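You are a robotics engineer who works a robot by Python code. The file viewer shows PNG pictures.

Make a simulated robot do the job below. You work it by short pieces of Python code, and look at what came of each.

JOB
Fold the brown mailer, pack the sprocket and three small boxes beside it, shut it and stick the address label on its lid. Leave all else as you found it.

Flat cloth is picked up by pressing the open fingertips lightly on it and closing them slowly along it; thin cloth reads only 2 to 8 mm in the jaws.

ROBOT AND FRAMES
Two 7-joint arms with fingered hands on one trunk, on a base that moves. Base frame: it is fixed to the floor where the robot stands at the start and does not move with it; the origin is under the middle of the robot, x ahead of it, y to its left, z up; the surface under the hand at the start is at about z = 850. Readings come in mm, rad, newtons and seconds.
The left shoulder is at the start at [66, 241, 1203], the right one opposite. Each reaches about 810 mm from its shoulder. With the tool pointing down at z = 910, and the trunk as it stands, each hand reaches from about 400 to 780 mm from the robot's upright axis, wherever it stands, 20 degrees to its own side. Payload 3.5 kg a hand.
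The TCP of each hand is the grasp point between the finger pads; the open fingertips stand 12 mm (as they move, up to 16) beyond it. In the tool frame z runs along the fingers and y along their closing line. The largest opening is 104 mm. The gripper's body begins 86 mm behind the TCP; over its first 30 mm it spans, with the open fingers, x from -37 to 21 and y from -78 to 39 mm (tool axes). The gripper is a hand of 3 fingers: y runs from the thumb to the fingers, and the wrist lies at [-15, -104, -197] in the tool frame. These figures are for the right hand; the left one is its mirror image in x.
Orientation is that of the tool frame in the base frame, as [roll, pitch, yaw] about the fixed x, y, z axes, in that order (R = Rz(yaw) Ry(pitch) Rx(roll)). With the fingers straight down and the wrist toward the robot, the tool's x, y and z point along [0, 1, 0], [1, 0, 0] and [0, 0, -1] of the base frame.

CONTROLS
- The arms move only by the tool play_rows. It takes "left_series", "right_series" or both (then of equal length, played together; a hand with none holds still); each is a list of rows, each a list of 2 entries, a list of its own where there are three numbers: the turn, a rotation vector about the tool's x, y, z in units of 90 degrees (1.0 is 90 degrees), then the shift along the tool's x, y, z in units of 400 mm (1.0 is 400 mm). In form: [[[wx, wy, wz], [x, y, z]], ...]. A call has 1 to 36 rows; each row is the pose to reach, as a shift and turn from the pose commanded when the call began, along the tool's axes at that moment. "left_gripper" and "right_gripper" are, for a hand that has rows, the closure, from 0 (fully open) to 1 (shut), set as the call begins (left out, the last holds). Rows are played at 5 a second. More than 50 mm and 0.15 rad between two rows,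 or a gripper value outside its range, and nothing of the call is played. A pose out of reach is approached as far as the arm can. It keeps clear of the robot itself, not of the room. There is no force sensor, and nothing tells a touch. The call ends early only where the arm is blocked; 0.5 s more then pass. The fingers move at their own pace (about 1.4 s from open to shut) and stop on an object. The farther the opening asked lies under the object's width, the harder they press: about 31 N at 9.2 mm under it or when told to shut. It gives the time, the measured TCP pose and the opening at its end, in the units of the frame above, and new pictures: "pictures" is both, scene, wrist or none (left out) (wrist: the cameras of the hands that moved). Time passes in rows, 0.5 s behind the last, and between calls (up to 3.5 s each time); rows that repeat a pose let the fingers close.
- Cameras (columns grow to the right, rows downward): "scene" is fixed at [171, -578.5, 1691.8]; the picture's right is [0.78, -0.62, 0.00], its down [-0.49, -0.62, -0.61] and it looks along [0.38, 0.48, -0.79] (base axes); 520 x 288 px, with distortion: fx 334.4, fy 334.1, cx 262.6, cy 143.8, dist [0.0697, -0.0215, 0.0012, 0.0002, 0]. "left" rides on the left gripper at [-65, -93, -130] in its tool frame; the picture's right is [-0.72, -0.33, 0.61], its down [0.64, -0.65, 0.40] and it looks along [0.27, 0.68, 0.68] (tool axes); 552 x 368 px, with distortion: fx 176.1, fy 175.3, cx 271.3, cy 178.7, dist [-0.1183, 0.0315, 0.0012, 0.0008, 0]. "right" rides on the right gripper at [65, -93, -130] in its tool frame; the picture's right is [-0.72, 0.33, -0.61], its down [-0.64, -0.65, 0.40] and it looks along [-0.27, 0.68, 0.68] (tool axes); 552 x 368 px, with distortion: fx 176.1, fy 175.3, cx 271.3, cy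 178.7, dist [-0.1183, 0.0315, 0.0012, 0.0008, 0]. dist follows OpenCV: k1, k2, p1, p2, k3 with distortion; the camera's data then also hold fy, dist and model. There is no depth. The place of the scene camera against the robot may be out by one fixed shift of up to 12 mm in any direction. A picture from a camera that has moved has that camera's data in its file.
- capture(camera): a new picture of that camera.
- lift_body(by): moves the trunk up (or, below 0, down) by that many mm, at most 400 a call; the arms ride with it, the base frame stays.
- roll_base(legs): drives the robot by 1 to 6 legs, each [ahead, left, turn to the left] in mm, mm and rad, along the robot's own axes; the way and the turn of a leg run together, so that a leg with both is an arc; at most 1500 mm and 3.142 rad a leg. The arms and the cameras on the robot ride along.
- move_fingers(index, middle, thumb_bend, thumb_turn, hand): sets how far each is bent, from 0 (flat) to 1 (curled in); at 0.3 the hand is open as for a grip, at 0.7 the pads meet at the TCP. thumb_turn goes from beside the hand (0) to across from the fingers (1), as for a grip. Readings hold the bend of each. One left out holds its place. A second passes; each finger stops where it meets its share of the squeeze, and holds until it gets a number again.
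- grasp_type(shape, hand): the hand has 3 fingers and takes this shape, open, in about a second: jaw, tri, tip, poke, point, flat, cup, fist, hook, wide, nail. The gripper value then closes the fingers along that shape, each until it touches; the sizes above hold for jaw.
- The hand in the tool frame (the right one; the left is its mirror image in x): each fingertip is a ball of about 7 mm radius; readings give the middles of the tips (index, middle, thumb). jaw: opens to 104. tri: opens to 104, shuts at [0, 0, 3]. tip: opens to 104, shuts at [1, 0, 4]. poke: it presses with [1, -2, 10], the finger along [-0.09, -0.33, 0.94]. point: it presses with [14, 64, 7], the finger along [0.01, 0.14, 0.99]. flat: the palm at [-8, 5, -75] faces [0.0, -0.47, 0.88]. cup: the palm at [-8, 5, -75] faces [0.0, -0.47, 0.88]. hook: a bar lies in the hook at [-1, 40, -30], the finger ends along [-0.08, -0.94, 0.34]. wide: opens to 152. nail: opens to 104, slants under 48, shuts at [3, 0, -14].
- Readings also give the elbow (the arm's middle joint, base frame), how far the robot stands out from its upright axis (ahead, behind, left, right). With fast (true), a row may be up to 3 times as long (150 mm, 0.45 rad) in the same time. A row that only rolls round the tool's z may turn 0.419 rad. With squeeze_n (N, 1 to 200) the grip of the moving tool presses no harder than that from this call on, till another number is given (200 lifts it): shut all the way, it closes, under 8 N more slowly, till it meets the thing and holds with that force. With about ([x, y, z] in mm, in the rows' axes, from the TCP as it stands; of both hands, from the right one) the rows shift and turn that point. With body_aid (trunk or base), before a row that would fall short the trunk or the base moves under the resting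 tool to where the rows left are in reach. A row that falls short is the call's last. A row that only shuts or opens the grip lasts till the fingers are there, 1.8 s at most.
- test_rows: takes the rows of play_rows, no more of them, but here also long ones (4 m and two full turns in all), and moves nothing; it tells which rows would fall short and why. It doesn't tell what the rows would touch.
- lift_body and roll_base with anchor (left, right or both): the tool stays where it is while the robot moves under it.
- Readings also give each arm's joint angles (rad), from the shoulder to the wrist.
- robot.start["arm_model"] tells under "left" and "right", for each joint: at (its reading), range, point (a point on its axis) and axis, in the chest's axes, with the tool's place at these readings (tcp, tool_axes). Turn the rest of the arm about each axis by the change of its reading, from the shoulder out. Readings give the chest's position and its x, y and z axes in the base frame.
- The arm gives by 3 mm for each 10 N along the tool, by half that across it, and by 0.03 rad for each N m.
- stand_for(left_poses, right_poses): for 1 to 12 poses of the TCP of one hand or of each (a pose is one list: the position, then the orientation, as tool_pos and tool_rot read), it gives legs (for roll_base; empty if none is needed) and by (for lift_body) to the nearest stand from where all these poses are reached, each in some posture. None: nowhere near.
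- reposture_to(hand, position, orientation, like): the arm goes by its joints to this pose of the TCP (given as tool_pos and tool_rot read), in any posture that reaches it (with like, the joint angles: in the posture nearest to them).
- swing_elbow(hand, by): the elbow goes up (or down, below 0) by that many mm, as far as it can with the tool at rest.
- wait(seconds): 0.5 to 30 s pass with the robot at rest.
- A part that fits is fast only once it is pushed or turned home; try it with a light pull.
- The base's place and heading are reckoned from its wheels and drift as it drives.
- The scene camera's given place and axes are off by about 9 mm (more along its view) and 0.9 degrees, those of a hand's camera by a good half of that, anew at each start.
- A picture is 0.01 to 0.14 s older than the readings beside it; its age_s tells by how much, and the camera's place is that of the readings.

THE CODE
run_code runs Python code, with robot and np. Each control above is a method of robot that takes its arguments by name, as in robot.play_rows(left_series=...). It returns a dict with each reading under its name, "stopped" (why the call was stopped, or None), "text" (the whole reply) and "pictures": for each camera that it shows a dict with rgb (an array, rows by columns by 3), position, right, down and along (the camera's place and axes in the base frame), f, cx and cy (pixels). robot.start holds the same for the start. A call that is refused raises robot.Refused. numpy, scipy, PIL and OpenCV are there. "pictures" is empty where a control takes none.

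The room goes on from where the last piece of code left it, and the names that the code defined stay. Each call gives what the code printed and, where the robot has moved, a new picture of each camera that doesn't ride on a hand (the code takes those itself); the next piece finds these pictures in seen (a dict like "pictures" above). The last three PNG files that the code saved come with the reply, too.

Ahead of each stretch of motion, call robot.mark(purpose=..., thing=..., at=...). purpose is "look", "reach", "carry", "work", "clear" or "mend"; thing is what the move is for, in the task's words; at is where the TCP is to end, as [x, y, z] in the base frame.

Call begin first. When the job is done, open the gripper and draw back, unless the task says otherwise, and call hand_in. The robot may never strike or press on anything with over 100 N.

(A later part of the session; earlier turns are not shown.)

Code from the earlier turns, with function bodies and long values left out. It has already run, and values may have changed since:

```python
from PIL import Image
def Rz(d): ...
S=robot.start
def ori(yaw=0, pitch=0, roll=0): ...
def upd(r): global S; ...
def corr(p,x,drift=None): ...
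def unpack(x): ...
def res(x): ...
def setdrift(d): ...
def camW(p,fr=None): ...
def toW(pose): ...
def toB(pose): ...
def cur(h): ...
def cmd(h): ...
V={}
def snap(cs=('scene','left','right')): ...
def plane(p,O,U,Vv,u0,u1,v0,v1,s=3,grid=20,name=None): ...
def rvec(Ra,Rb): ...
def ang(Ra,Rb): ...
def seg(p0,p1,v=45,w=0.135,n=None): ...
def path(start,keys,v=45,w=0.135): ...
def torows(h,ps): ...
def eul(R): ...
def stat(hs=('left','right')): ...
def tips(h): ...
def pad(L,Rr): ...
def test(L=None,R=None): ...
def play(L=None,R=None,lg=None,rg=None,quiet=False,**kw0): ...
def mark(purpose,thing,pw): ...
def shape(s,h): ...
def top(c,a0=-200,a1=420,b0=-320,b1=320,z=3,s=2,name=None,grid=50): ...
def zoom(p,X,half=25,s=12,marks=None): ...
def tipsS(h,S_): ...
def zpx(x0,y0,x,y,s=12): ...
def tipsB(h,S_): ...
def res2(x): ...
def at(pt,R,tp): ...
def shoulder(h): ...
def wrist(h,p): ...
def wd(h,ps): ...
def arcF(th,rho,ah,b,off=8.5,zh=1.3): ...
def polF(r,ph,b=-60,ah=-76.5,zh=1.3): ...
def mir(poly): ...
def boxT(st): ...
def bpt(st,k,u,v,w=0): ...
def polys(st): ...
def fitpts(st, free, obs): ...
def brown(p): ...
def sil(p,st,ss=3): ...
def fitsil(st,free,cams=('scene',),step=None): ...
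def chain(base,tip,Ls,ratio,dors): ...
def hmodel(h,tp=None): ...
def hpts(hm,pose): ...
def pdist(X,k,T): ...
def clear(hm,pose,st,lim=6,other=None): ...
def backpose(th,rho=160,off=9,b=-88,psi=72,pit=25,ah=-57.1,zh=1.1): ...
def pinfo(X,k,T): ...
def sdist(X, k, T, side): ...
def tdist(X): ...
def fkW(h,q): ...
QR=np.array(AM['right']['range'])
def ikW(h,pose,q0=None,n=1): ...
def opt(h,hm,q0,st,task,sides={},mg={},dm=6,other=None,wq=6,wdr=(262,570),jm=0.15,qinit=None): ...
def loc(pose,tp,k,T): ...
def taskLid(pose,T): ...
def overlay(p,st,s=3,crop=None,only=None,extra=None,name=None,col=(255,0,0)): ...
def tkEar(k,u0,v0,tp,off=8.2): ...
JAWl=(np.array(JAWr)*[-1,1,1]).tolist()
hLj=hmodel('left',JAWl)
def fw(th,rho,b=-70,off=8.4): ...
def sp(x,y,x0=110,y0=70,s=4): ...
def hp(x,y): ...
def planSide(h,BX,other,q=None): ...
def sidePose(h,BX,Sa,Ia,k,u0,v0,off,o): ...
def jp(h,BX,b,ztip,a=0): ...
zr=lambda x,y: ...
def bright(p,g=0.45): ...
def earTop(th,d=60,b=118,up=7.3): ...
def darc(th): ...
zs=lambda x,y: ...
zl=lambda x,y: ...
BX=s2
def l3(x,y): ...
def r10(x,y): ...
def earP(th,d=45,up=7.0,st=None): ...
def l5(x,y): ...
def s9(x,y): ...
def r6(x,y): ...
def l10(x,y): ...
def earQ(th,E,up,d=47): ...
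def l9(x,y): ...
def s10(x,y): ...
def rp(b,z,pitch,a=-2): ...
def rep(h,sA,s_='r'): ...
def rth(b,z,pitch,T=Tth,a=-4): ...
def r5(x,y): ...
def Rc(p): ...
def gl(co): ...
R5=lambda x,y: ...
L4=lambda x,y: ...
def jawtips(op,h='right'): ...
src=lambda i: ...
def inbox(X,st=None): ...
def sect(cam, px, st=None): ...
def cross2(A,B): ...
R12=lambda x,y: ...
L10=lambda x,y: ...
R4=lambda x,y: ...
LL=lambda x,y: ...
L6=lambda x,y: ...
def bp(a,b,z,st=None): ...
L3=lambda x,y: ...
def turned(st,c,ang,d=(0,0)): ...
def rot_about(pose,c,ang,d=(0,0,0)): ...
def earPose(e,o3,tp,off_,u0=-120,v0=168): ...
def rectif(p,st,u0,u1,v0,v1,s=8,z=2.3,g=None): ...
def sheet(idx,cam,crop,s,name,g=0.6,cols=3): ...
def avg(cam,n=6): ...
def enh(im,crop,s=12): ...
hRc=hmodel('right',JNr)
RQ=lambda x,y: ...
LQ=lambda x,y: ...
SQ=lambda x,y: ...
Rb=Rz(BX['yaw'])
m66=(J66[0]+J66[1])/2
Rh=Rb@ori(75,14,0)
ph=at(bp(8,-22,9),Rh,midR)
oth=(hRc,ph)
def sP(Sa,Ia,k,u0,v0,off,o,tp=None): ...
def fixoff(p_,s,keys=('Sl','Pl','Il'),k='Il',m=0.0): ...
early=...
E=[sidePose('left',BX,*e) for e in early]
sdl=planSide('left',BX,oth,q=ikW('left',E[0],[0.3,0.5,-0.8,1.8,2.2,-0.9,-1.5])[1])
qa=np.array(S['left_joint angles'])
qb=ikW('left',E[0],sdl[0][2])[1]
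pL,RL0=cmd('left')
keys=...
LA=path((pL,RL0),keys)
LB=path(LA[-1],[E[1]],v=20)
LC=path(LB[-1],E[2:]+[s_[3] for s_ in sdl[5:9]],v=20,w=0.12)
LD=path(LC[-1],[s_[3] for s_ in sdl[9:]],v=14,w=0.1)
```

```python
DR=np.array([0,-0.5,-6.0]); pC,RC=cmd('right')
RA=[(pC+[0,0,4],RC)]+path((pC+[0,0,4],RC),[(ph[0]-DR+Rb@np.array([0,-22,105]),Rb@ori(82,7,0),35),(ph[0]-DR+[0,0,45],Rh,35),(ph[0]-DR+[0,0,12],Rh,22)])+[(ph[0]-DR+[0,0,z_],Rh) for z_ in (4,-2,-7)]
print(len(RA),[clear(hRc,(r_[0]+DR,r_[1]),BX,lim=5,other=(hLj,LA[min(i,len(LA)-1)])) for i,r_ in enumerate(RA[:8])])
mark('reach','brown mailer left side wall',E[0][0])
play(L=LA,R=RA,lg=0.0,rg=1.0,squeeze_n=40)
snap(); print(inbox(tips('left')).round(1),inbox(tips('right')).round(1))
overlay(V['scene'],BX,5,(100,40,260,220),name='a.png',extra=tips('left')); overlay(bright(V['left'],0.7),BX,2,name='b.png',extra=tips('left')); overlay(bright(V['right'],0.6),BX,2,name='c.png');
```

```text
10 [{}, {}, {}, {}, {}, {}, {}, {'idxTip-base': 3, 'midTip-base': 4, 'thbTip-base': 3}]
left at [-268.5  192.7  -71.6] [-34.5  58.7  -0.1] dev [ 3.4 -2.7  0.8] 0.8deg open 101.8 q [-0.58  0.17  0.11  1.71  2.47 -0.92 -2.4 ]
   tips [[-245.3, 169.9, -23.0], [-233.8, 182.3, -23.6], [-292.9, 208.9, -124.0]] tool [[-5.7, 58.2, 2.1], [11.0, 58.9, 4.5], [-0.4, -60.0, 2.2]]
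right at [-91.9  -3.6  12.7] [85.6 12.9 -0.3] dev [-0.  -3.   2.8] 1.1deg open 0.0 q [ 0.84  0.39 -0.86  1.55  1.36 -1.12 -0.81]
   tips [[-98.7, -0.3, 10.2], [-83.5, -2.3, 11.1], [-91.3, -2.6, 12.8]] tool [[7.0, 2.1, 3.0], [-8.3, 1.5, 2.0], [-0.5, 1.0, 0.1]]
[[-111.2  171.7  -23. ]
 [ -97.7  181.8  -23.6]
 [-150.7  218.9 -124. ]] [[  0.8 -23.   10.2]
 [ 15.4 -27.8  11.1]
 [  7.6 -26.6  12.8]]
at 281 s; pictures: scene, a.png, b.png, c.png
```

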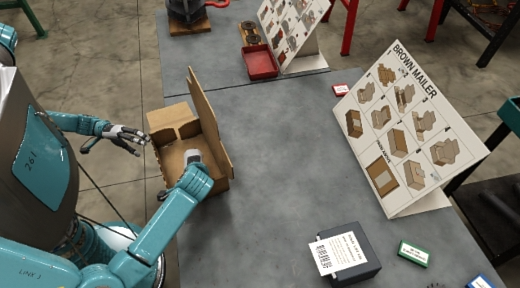

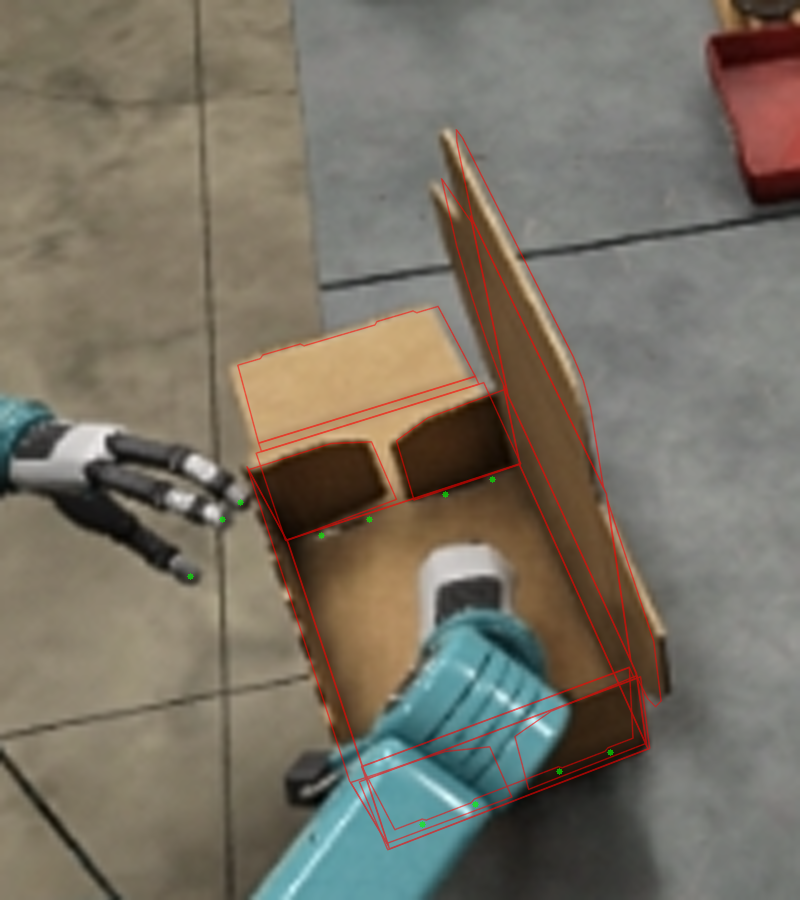

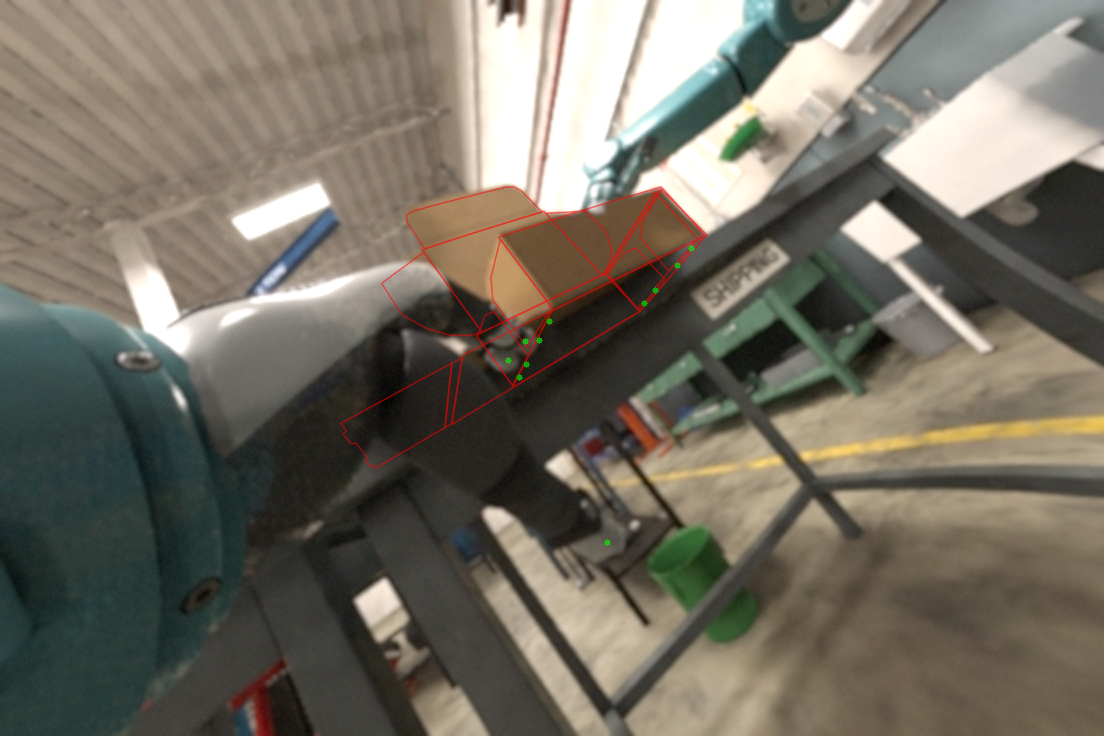

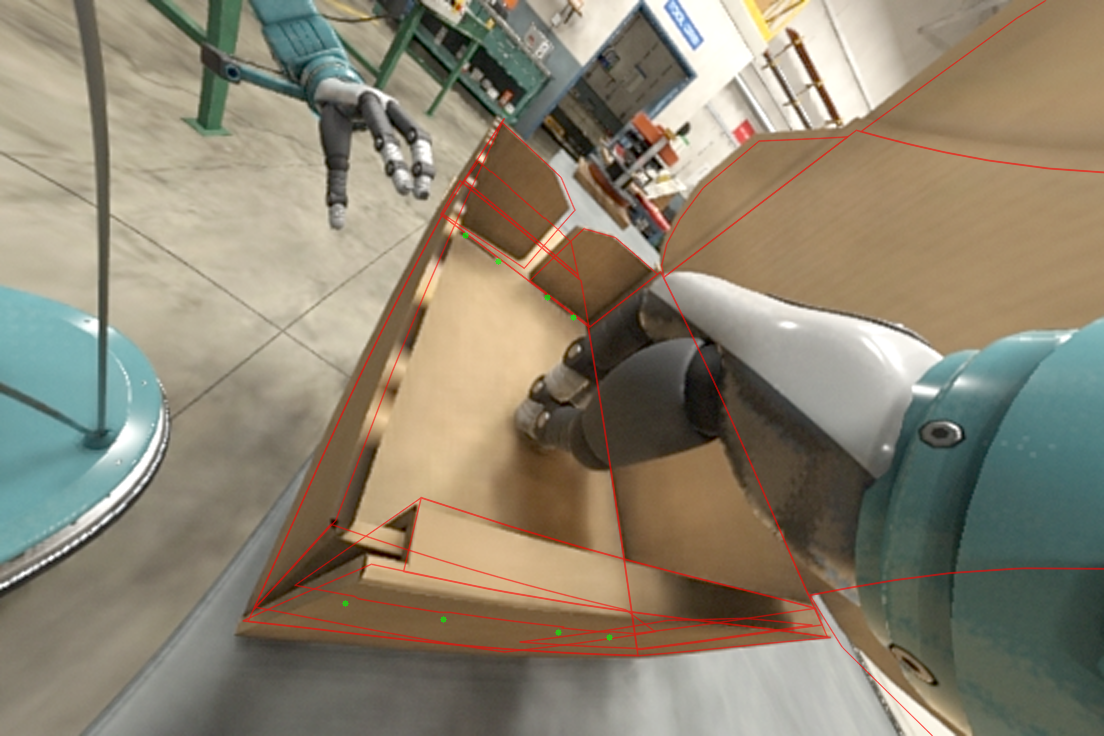

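```python
overlay(V['scene'],BX,12,(170,55,230,135),name='a.png',only=['Dl','L','T','B']); overlay(bright(V['right'],0.6),BX,6,(300,30,480,170),name='b.png',only=['Dl','L','T','B']); overlay(bright(V['left'],0.7),BX,7,(170,80,310,190),name='c.png',only=['Dl','L','T','B']);
```

```text
at 281 s; pictures: a.png, b.png, c.png
```

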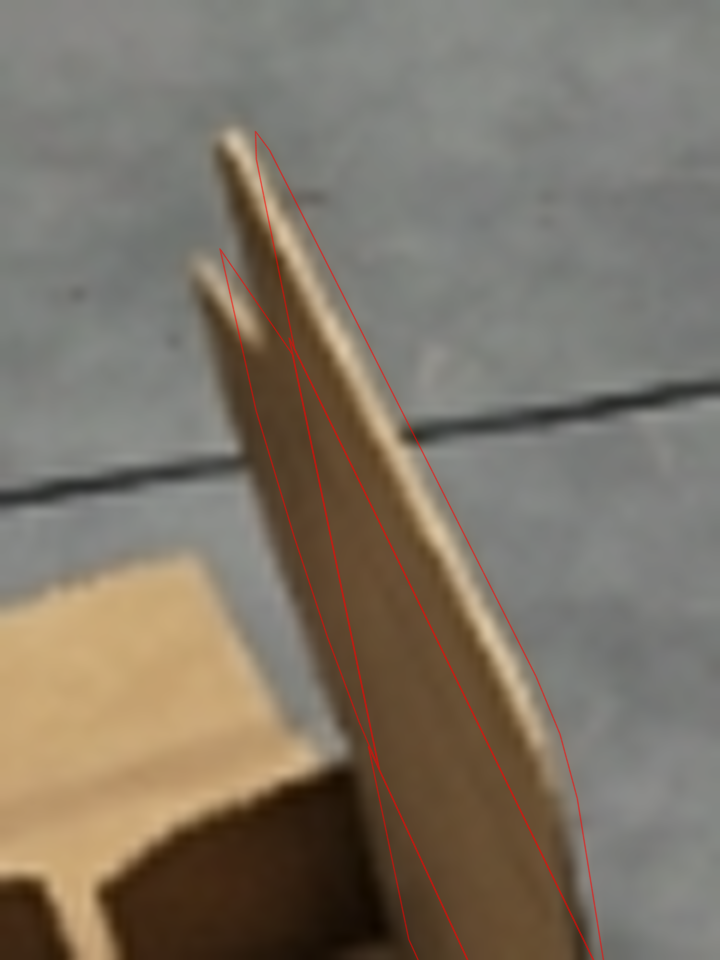

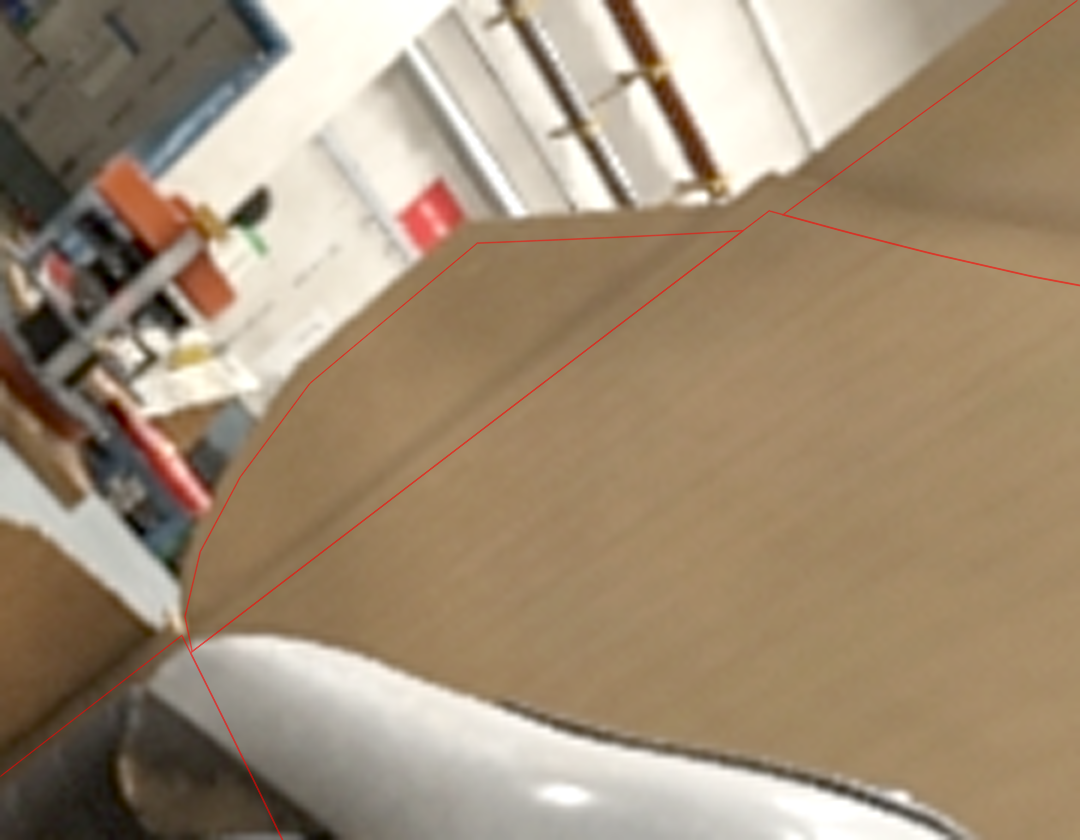

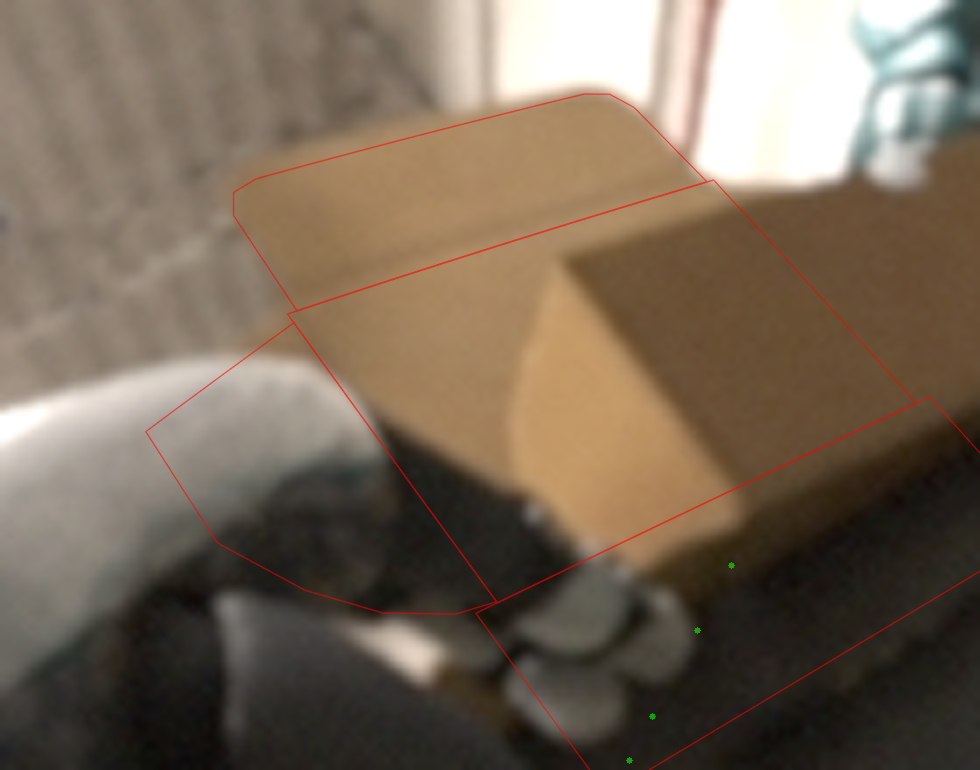

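```python
A1=lambda x,y:(170+x/12,55+y/12); B1=lambda x,y:(300+x/6,30+y/6); C1=lambda x,y:(170+x/7,80+y/7); S5=lambda x,y:(100+x/5,40+y/5); H2=lambda x,y:(x/2,y/2)
obs=[(V['scene'],'Dl',273,177,A1(198,258)),(V['scene'],'Dl',297,107,A1(266,350)),(V['scene'],'T',374,83,A1(236,133)),(V['right'],'Dl',273,177,B1(466,222)),(V['right'],'L',302,107,B1(770,172)),(V['right'],'Dl',220,177,B1(298,364)),(V['right'],'B',155,115.8,B1(166,628)),
(V['left'],'L',302,107,C1(283,290)),(V['left'],'L',302,-107,C1(706,172)),(V['left'],'F',-154.6,115.8,C1(560,256)),(V['left'],'base',-76.5,118,C1(748,516)),
(V['scene'],'Il',70.5,280.3,S5(430,306)),(V['scene'],'Il',-70.5,280.3,S5(229,368)),(V['scene'],'base',76.5,116,S5(513,465)),(V['scene'],'Sr',77.5,-118,S5(648,748)),
(V['right'],'Sr',-77.5,-118,H2(236,634)),(V['right'],'Sr',77.5,-118,H2(640,656)),(V['right'],'base',76.5,116,H2(586,326)),(V['right'],'EBl',79,187,H2(529,276))]
st=dict(BX); st['Dl']=0
o_=fitpts(st,['a','b','yaw','F','B','L','Dl','EBl'],obs)
for u,v in ((158,122),(170,143),(190,161),(220,177)): print(inbox(bpt(o_,'Dl',u,v),o_).round(1))
```

```text
{'a': -104.6, 'b': 20.3, 'yaw': 11.5, 'F': 86.1, 'B': 91.0, 'L': 0.2, 'Dl': -0.2, 'EBl': 85.3} res [-0.7 -0.5 -0.4  0.7 -0.5  1.9 -0.2  0.  -1.7  1.8 -0.   0.6  0.9 -0.4  0.4  1.1  1.1 -0.4  0.2  0.1  0.1 -0.1 -0.   0.1  0.1 -0.2  0.3  0.1  0.  -0.3  0.2
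  0.  -0.6  0.3 -0.2 -0.1 -1.5 -0.2]
[ 75.1 122.   82.6]
[ 74.9 143.   94.6]
[ 74.6 161.  114.6]
[ 74.  177.  144.6]
at 281 s; pictures: none, as the robot has not moved
```

```python
BX.update(o_); Rb=Rz(BX['yaw']); oth=(hmodel('right'),cur('right'))
import io,contextlib
E=[sidePose('left',BX,*e) for e in early]
with contextlib.redirect_stdout(io.StringIO()): sdl=planSide('left',BX,oth,q=np.array(S['left_joint angles']))
DL=np.array([3,-2.5,1.0]); sh=lambda p_:(p_[0]-DL,p_[1])
LB=path(cmd('left'),[sh(E[1])],v=20); LC=path(LB[-1],[sh(e_) for e_ in E[2:]]+[sh(s_[3]) for s_ in sdl[5:9]],v=20,w=0.12)
mark('work','brown mailer left side wall',LC[-1][0])
play(L=LB+LC)
snap(); stat(['right']); s2=dict(BX); s2.update(Sl=90); print(inbox(tips('left')).round(1))
overlay(V['scene'],s2,5,(100,40,260,220),name='a.png',extra=tips('left')); overlay(bright(V['left'],0.7),s2,2,name='b.png',extra=tips('left')); overlay(bright(V['right'],0.6),s2,4,(180,0,440,240),name='c.png');
```

```text
left at [-154.   197.5  124. ] [-77.9  26.9   0.9] dev [2.3 0.1 2.8] 0.6deg open 100.6 q [ 0.48  1.15 -0.46  2.02  2.06 -0.9  -1.04]
   tips [[-149.5, 145.0, 147.2], [-133.5, 147.8, 147.2], [-165.0, 248.8, 94.9]] tool [[-6.2, 57.1, 2.9], [10.0, 57.6, 3.4], [-0.4, -60.0, 2.2]]
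right at [-91.9  -3.4  12.6] [85.6 12.9 -0.3] dev [ 0.  -2.7  2.7] 1.1deg open 0.0 q [ 0.84  0.39 -0.86  1.55  1.36 -1.12 -0.81]
   tips [[-98.7, -0.1, 10.1], [-83.5, -2.1, 11.0], [-91.3, -2.4, 12.7]] tool [[7.0, 2.1, 3.0], [-8.3, 1.5, 2.0], [-0.5, 1.0, 0.1]]
[[-19.1 131.2 147.2]
 [ -2.9 130.7 147.2]
 [-13.7 236.   94.9]]
at 285 s; pictures: scene, a.png, b.png, c.png
```

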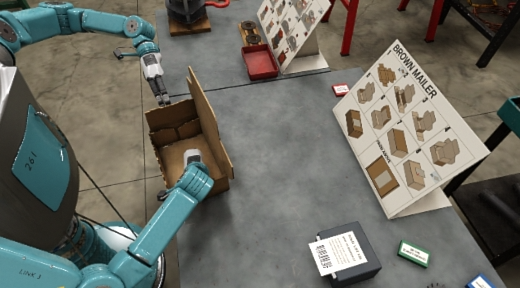

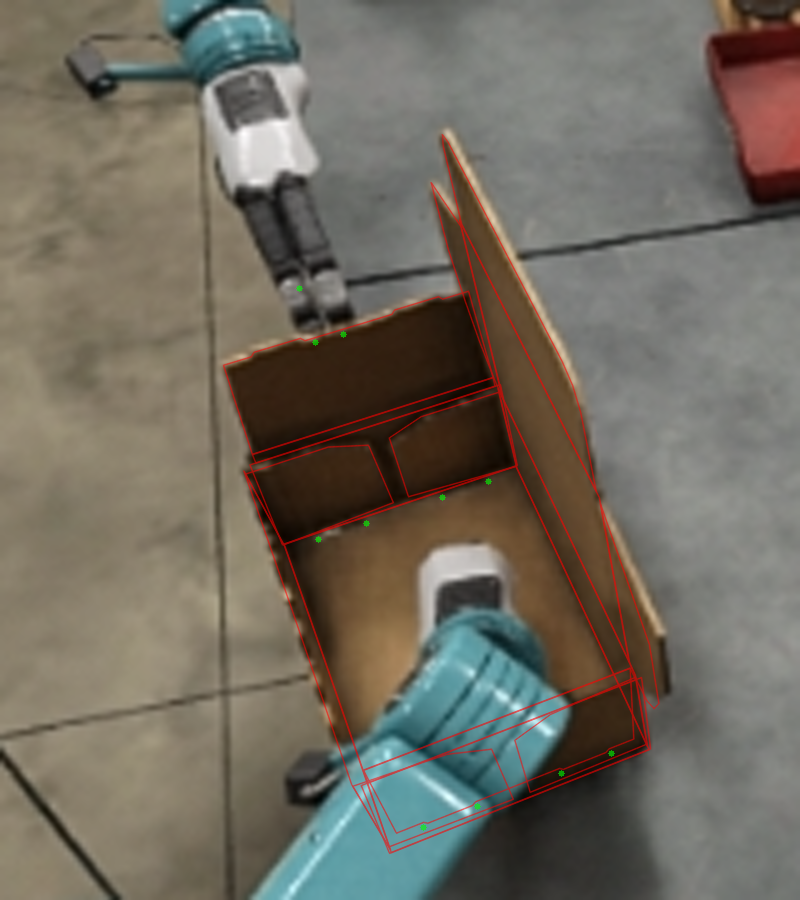

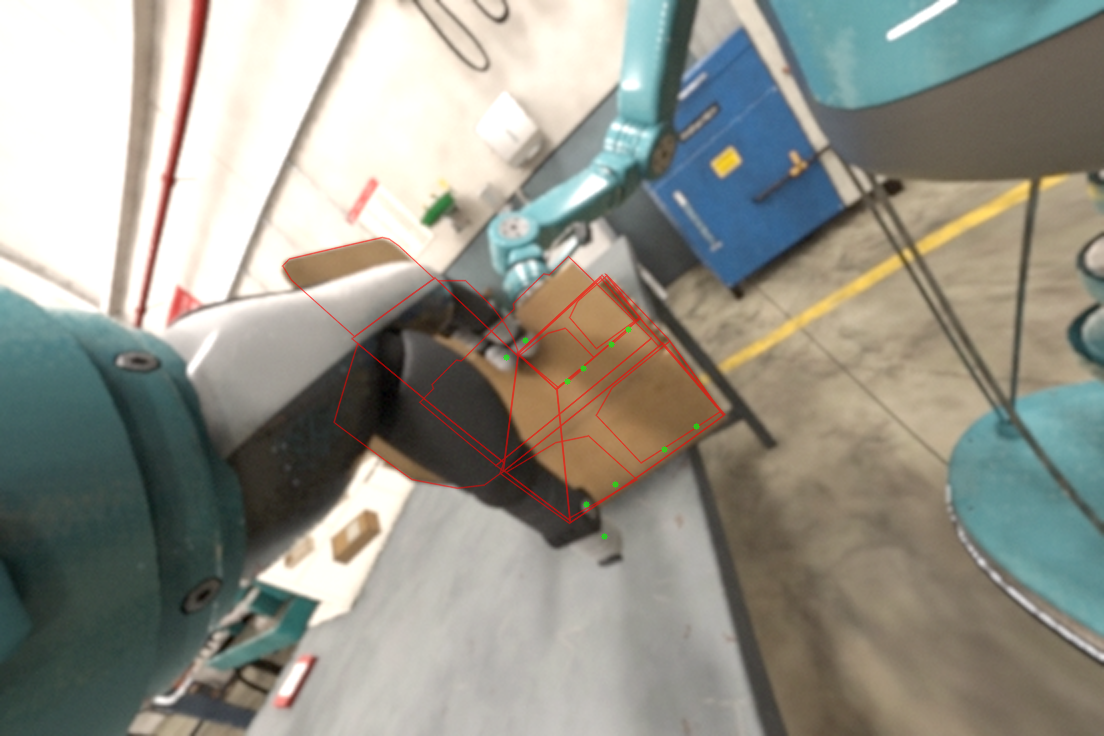

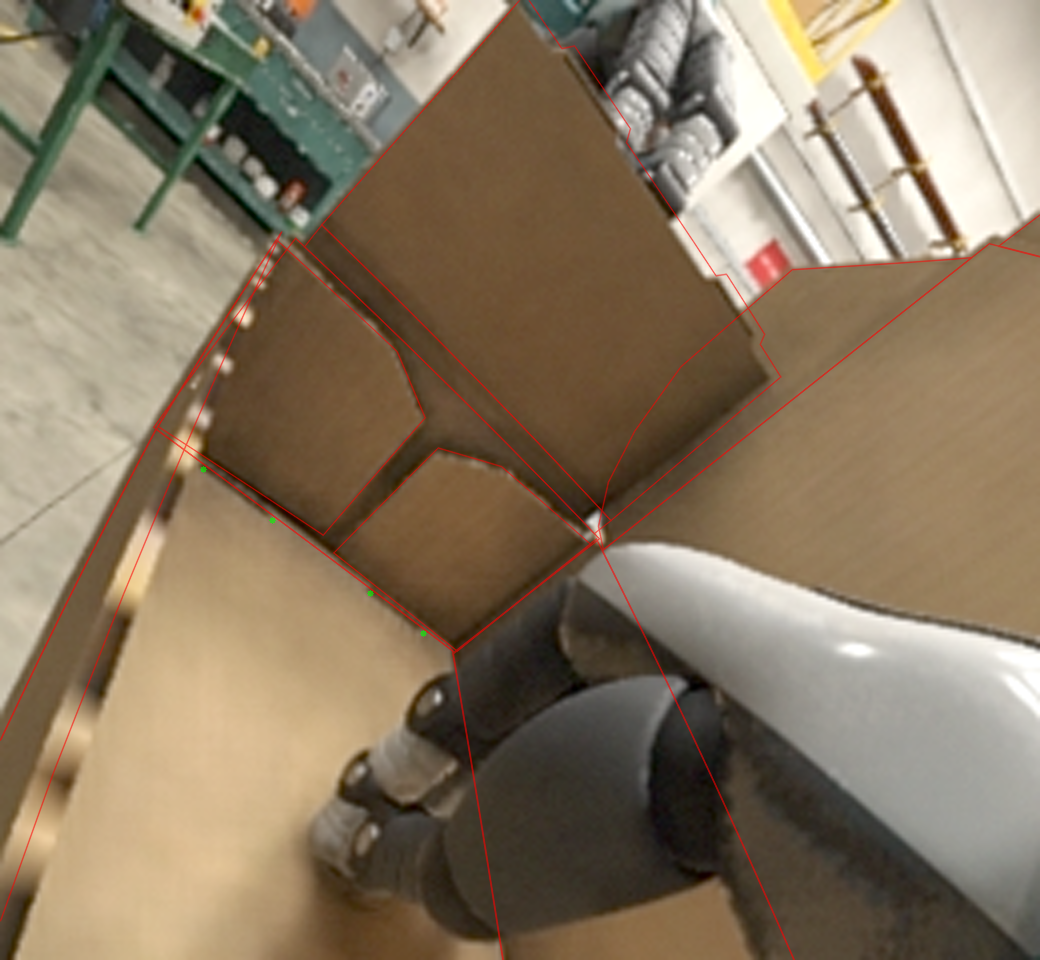

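```python
DL=np.array([2.5,0,3.0])
steps=[(91,22,'I',0,262,8.2,(90,17),m66),(91,45,'I',0,261,8.2,(90,10),m66),(91,68,'I',0,260,8.2,(90,4),m66),(90.5,90,'I',0,260,8.2,(90,0),m66)]
SP=[sP(*st_) for st_ in steps]
LD=path(cmd('left'),[sh(SP[0][0])+(17,)]+[sh(s_[0]) for s_ in SP[1:]],v=14,w=0.1); print(len(LD))
mark('work','brown mailer left side wall',LD[-1][0])
play(L=LD,lg=0.365,squeeze_n=16)
snap(); stat(['right']); s2=SP[-1][1]; print(inbox(tips('left')).round(1))
overlay(V['scene'],s2,7,(125,70,245,190),name='a.png',extra=tips('left')); overlay(bright(V['left'],0.7),None,6,(230,130,400,310),name='b.png',extra=tips('left')); overlay(bright(V['right'],0.6),s2,6,(200,0,370,180),name='c.png',only=['Sl','Pl','Il']);
```

```text
9
left at [-127.5  114.3   98.3] [-78.6   0.7   0.6] dev [1.1 0.7 4.3] 0.9deg open 67.3 q [ 1.02  0.76 -0.93  1.98  1.4  -1.25 -0.36]
   tips [[-124.6, 70.6, 94.8], [-108.8, 77.1, 96.3], [-135.4, 154.5, 94.8]] tool [[-5.8, 43.4, 4.0], [11.0, 40.2, 2.6], [0.1, -41.0, 3.0]]
right at [-91.8  -3.3  12.6] [85.6 12.9 -0.3] dev [ 0.1 -2.7  2.7] 1.1deg open 0.0 q [ 0.84  0.39 -0.86  1.54  1.36 -1.11 -0.81]
   tips [[-98.6, -0.1, 10.1], [-83.4, -2.1, 11.0], [-91.2, -2.4, 12.7]] tool [[7.0, 2.1, 3.0], [-8.3, 1.5, 2.0], [-0.5, 1.0, 0.1]]
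[[ -9.6  53.3  94.8]
 [  7.2  56.5  96.3]
 [ -3.5 137.7  94.8]]
at 287 s; pictures: scene, a.png, b.png, c.png
```

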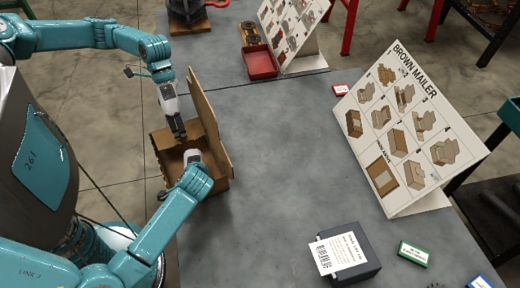

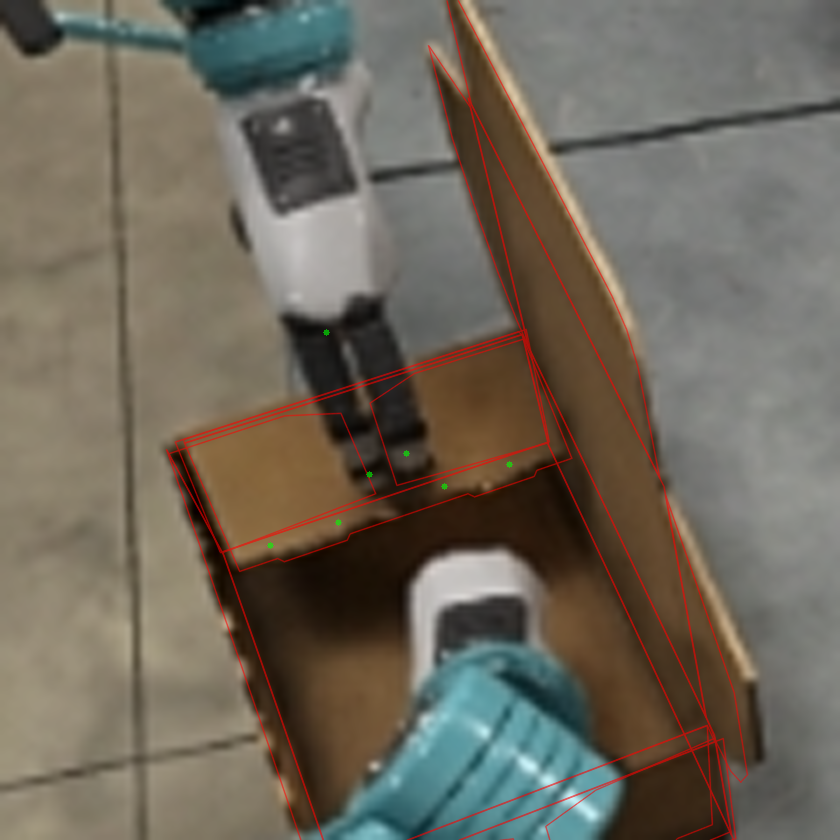

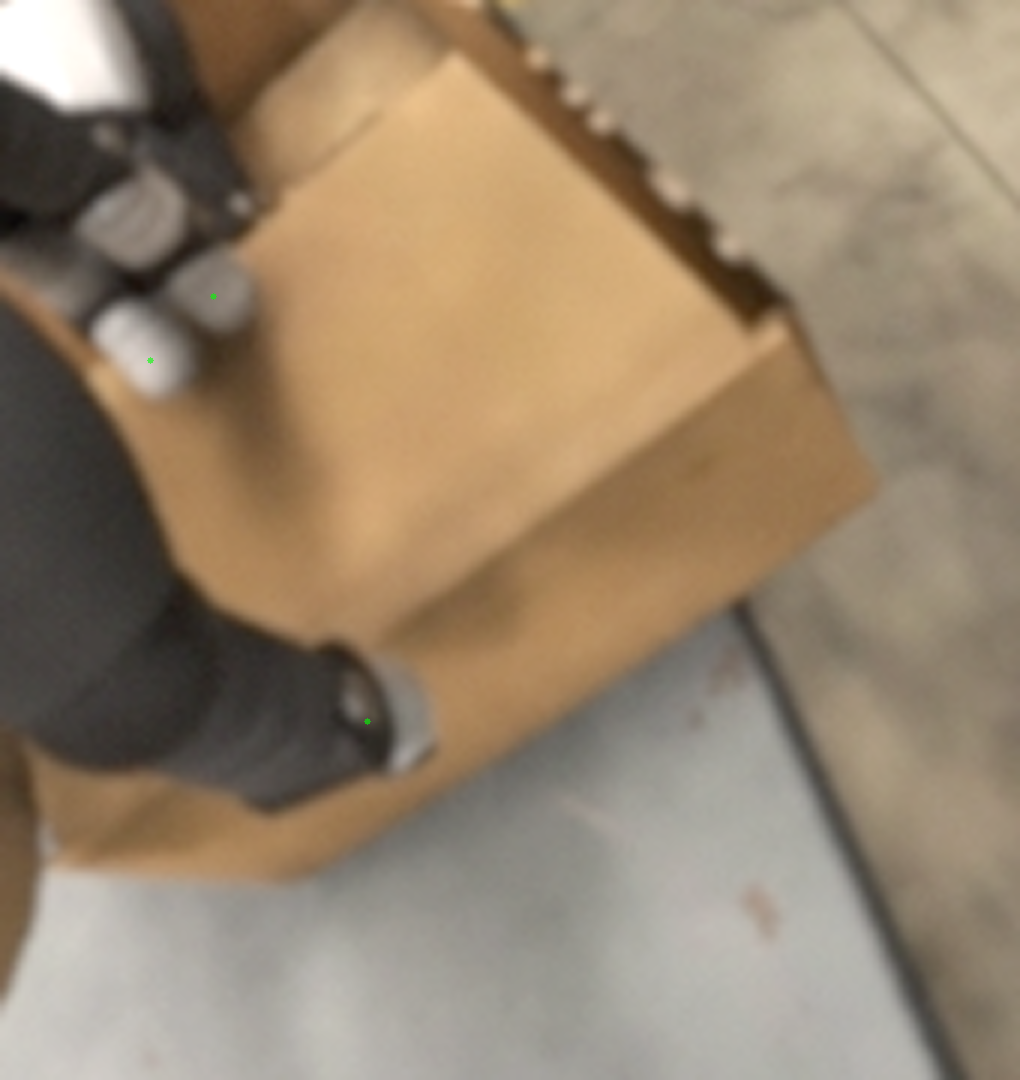

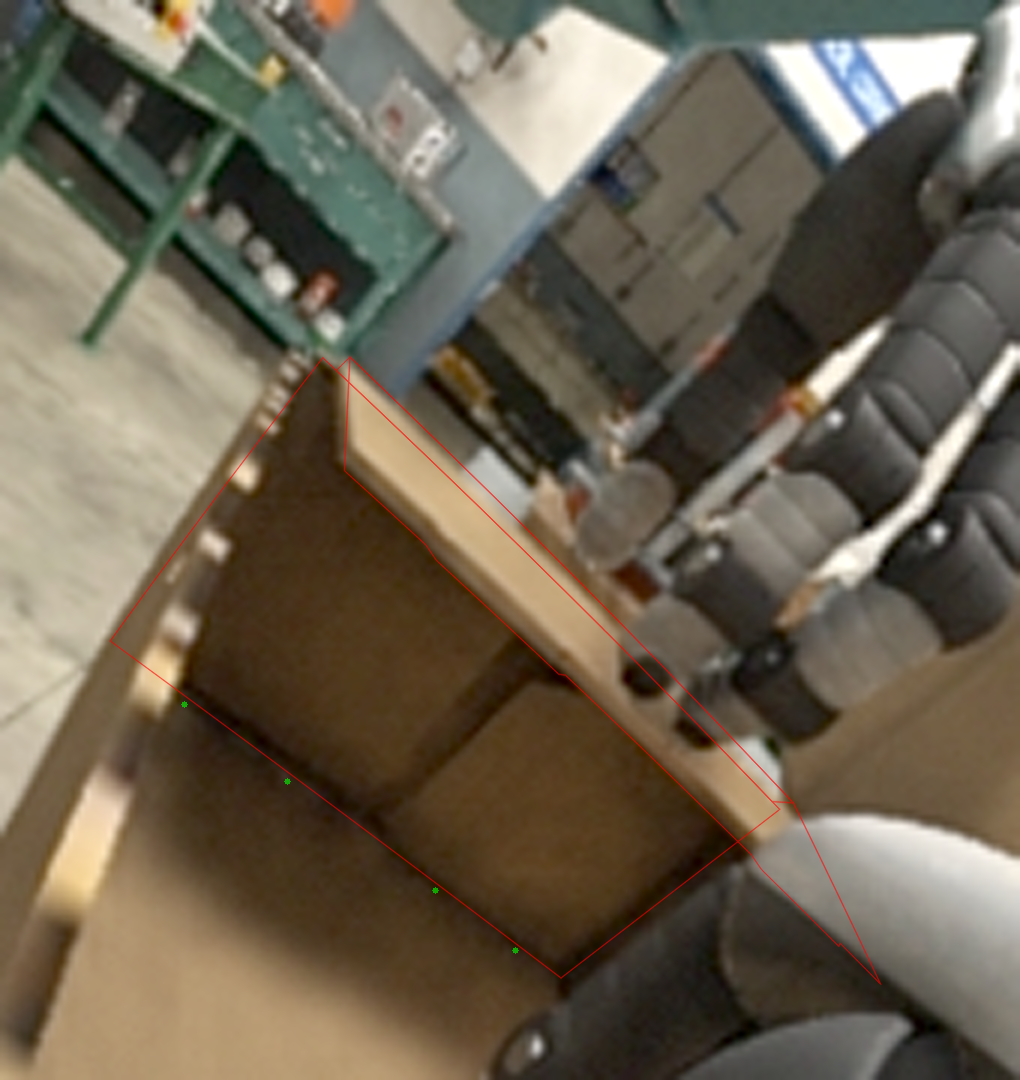

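```python
def avgV(cam,n=10):
    a_,sd=avg(cam,n); p_=dict(V[cam]); p_['rgb']=a_; return p_
def stretch(p_,crop,lo=2,hi=99.5):
    x=np.array(p_['rgb'],float); c_=x[crop[1]:crop[3],crop[0]:crop[2]]; l_,h_=np.percentile(c_,lo,axis=(0,1)),np.percentile(c_,hi,axis=(0,1))
    q_=dict(p_); q_['rgb']=(np.clip((x-l_)/(h_-l_),0,1)*255).astype(np.uint8); return q_
pl_=avgV('left'); cr=(320,160,380,220)
a_=overlay(stretch(pl_,cr,25),None,14,cr); s2=dict(BX); s2.update(Sl=90,Pl=54,Il=36); b_=overlay(stretch(pl_,cr,25),s2,14,cr,only=['Sl','Pl','Il'])
Image.fromarray(np.hstack([a_,b_])).save('a.png')
pr_=avgV('right'); cr=(240,45,290,95)
a_=overlay(stretch(pr_,cr),None,16,cr); b_=overlay(stretch(pr_,cr),s2,16,cr,only=['Sl','Pl','Il'])
Image.fromarray(np.hstack([a_,b_])).save('b.png')
```

```text
at 287 s; pictures: a.png, b.png
```

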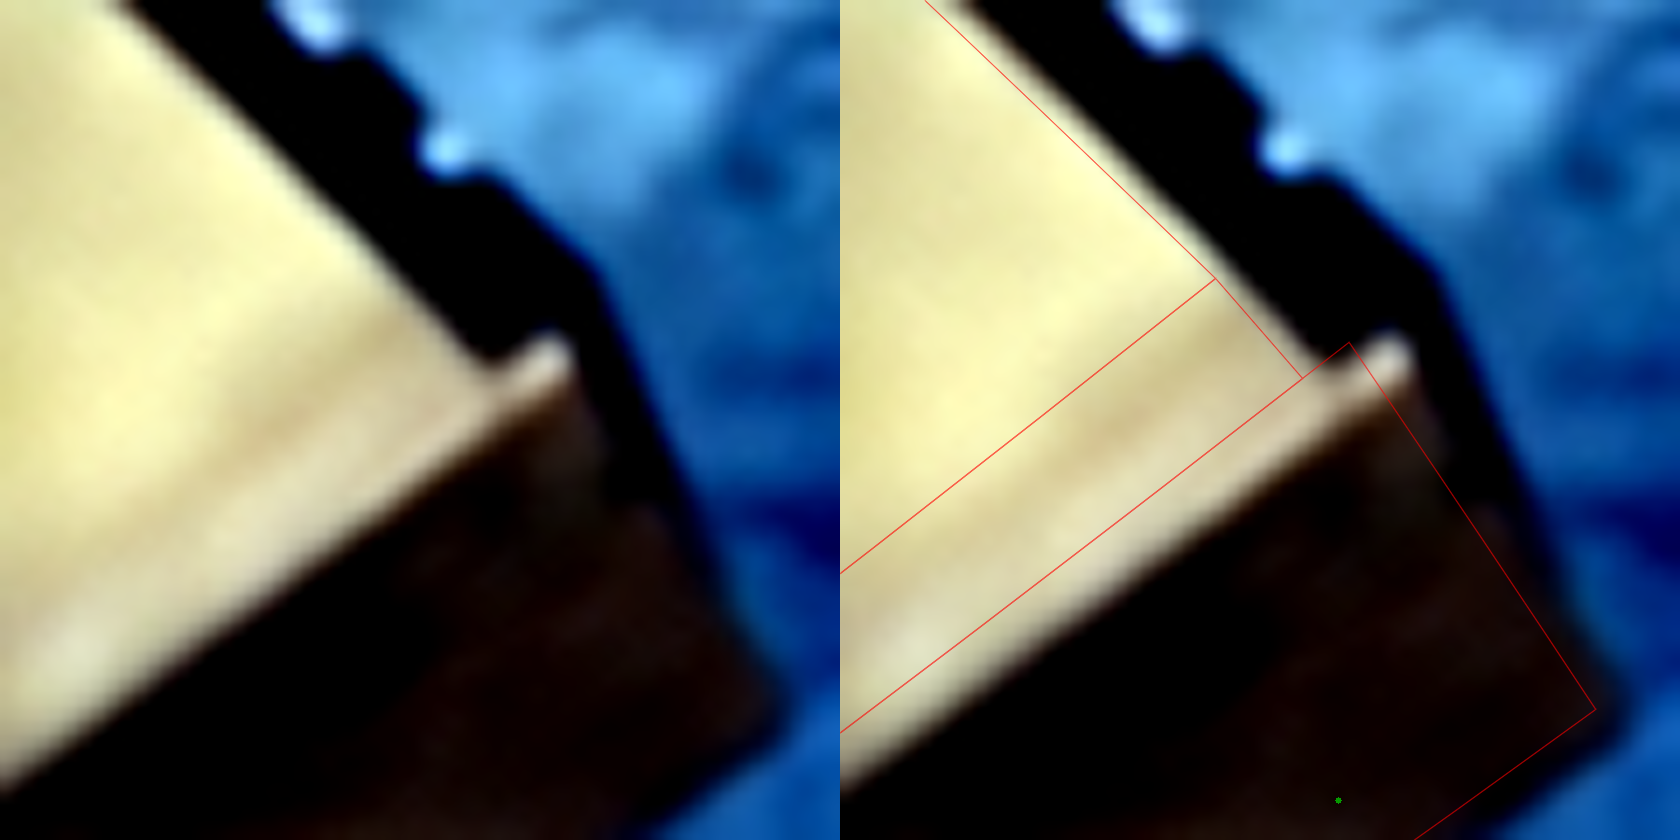

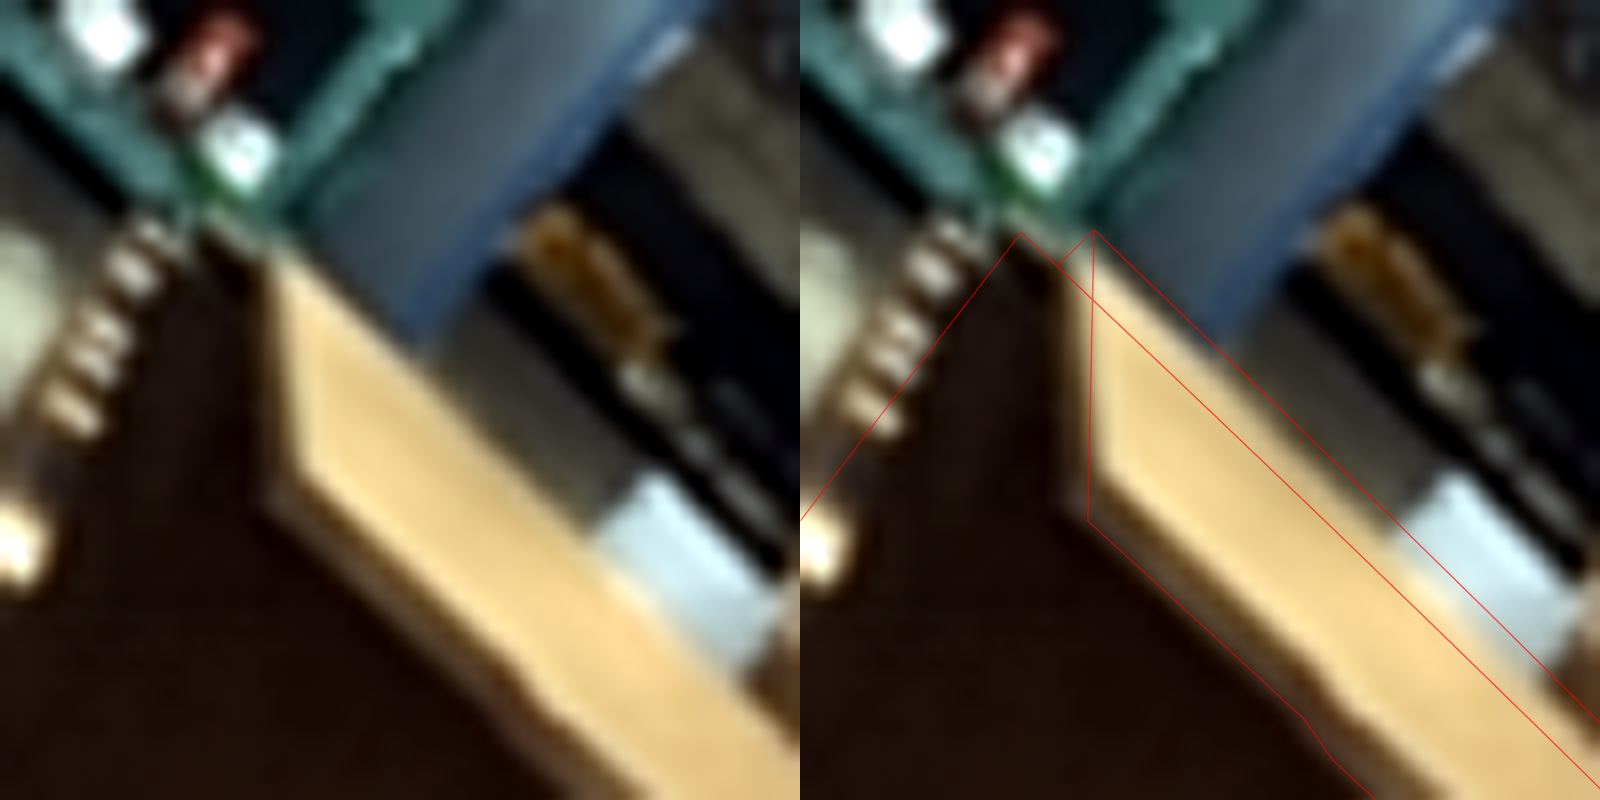

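```python
RLv=Rb@ori(-90,0,0); DL=np.array([1.5,0.5,4.0])
tcpL=lambda b_,z_,a_=-2:(bp(a_,b_,z_)-DL,RLv)
LD=[tcpL(95.5,88),tcpL(94.5,78),tcpL(93.3,69),tcpL(92.4,62),tcpL(92,57)]
mark('work','brown mailer left side wall',LD[-1][0])
play(L=LD,lg=0.5)
snap(); stat(['right']); s2=dict(BX); s2.update(Sl=90,Pl=92,Il=33); print(inbox(tips('left')).round(1))
overlay(bright(avgV('left',4),0.8),None,6,(230,110,410,290),name='b.png',extra=tips('left')); overlay(bright(avgV('right',4),0.6),s2,6,(200,30,370,190),name='c.png',only=['Sl','Pl','Il']);
```

```text
left at [-123.7  110.6   56.7] [-78.5   0.6   0.5] dev [2.7 1.  3.7] 0.8deg open 48.6 q [ 0.96  0.74 -0.96  1.92  1.34 -1.18 -0.42]
   tips [[-124.0, 80.8, 53.4], [-107.0, 82.8, 54.7], [-130.9, 144.7, 53.8]] tool [[-6.3, 29.1, 3.6], [10.8, 30.5, 2.4], [-0.3, -34.9, 2.5]]
right at [-91.8  -3.2  12.6] [85.6 12.9 -0.3] dev [ 0.2 -2.6  2.7] 1.1deg open 0.0 q [ 0.84  0.39 -0.86  1.54  1.36 -1.11 -0.81]
   tips [[-98.5, -0.9, 9.4], [-83.3, -1.9, 11.0], [-91.2, -2.2, 12.7]] tool [[6.9, 1.0, 3.5], [-8.3, 1.5, 2.0], [-0.5, 1.0, 0.1]]
[[ -7.   63.1  53.4]
 [ 10.1  61.7  54.7]
 [ -1.  127.1  53.8]]
at 288 s; pictures: scene, b.png, c.png
```

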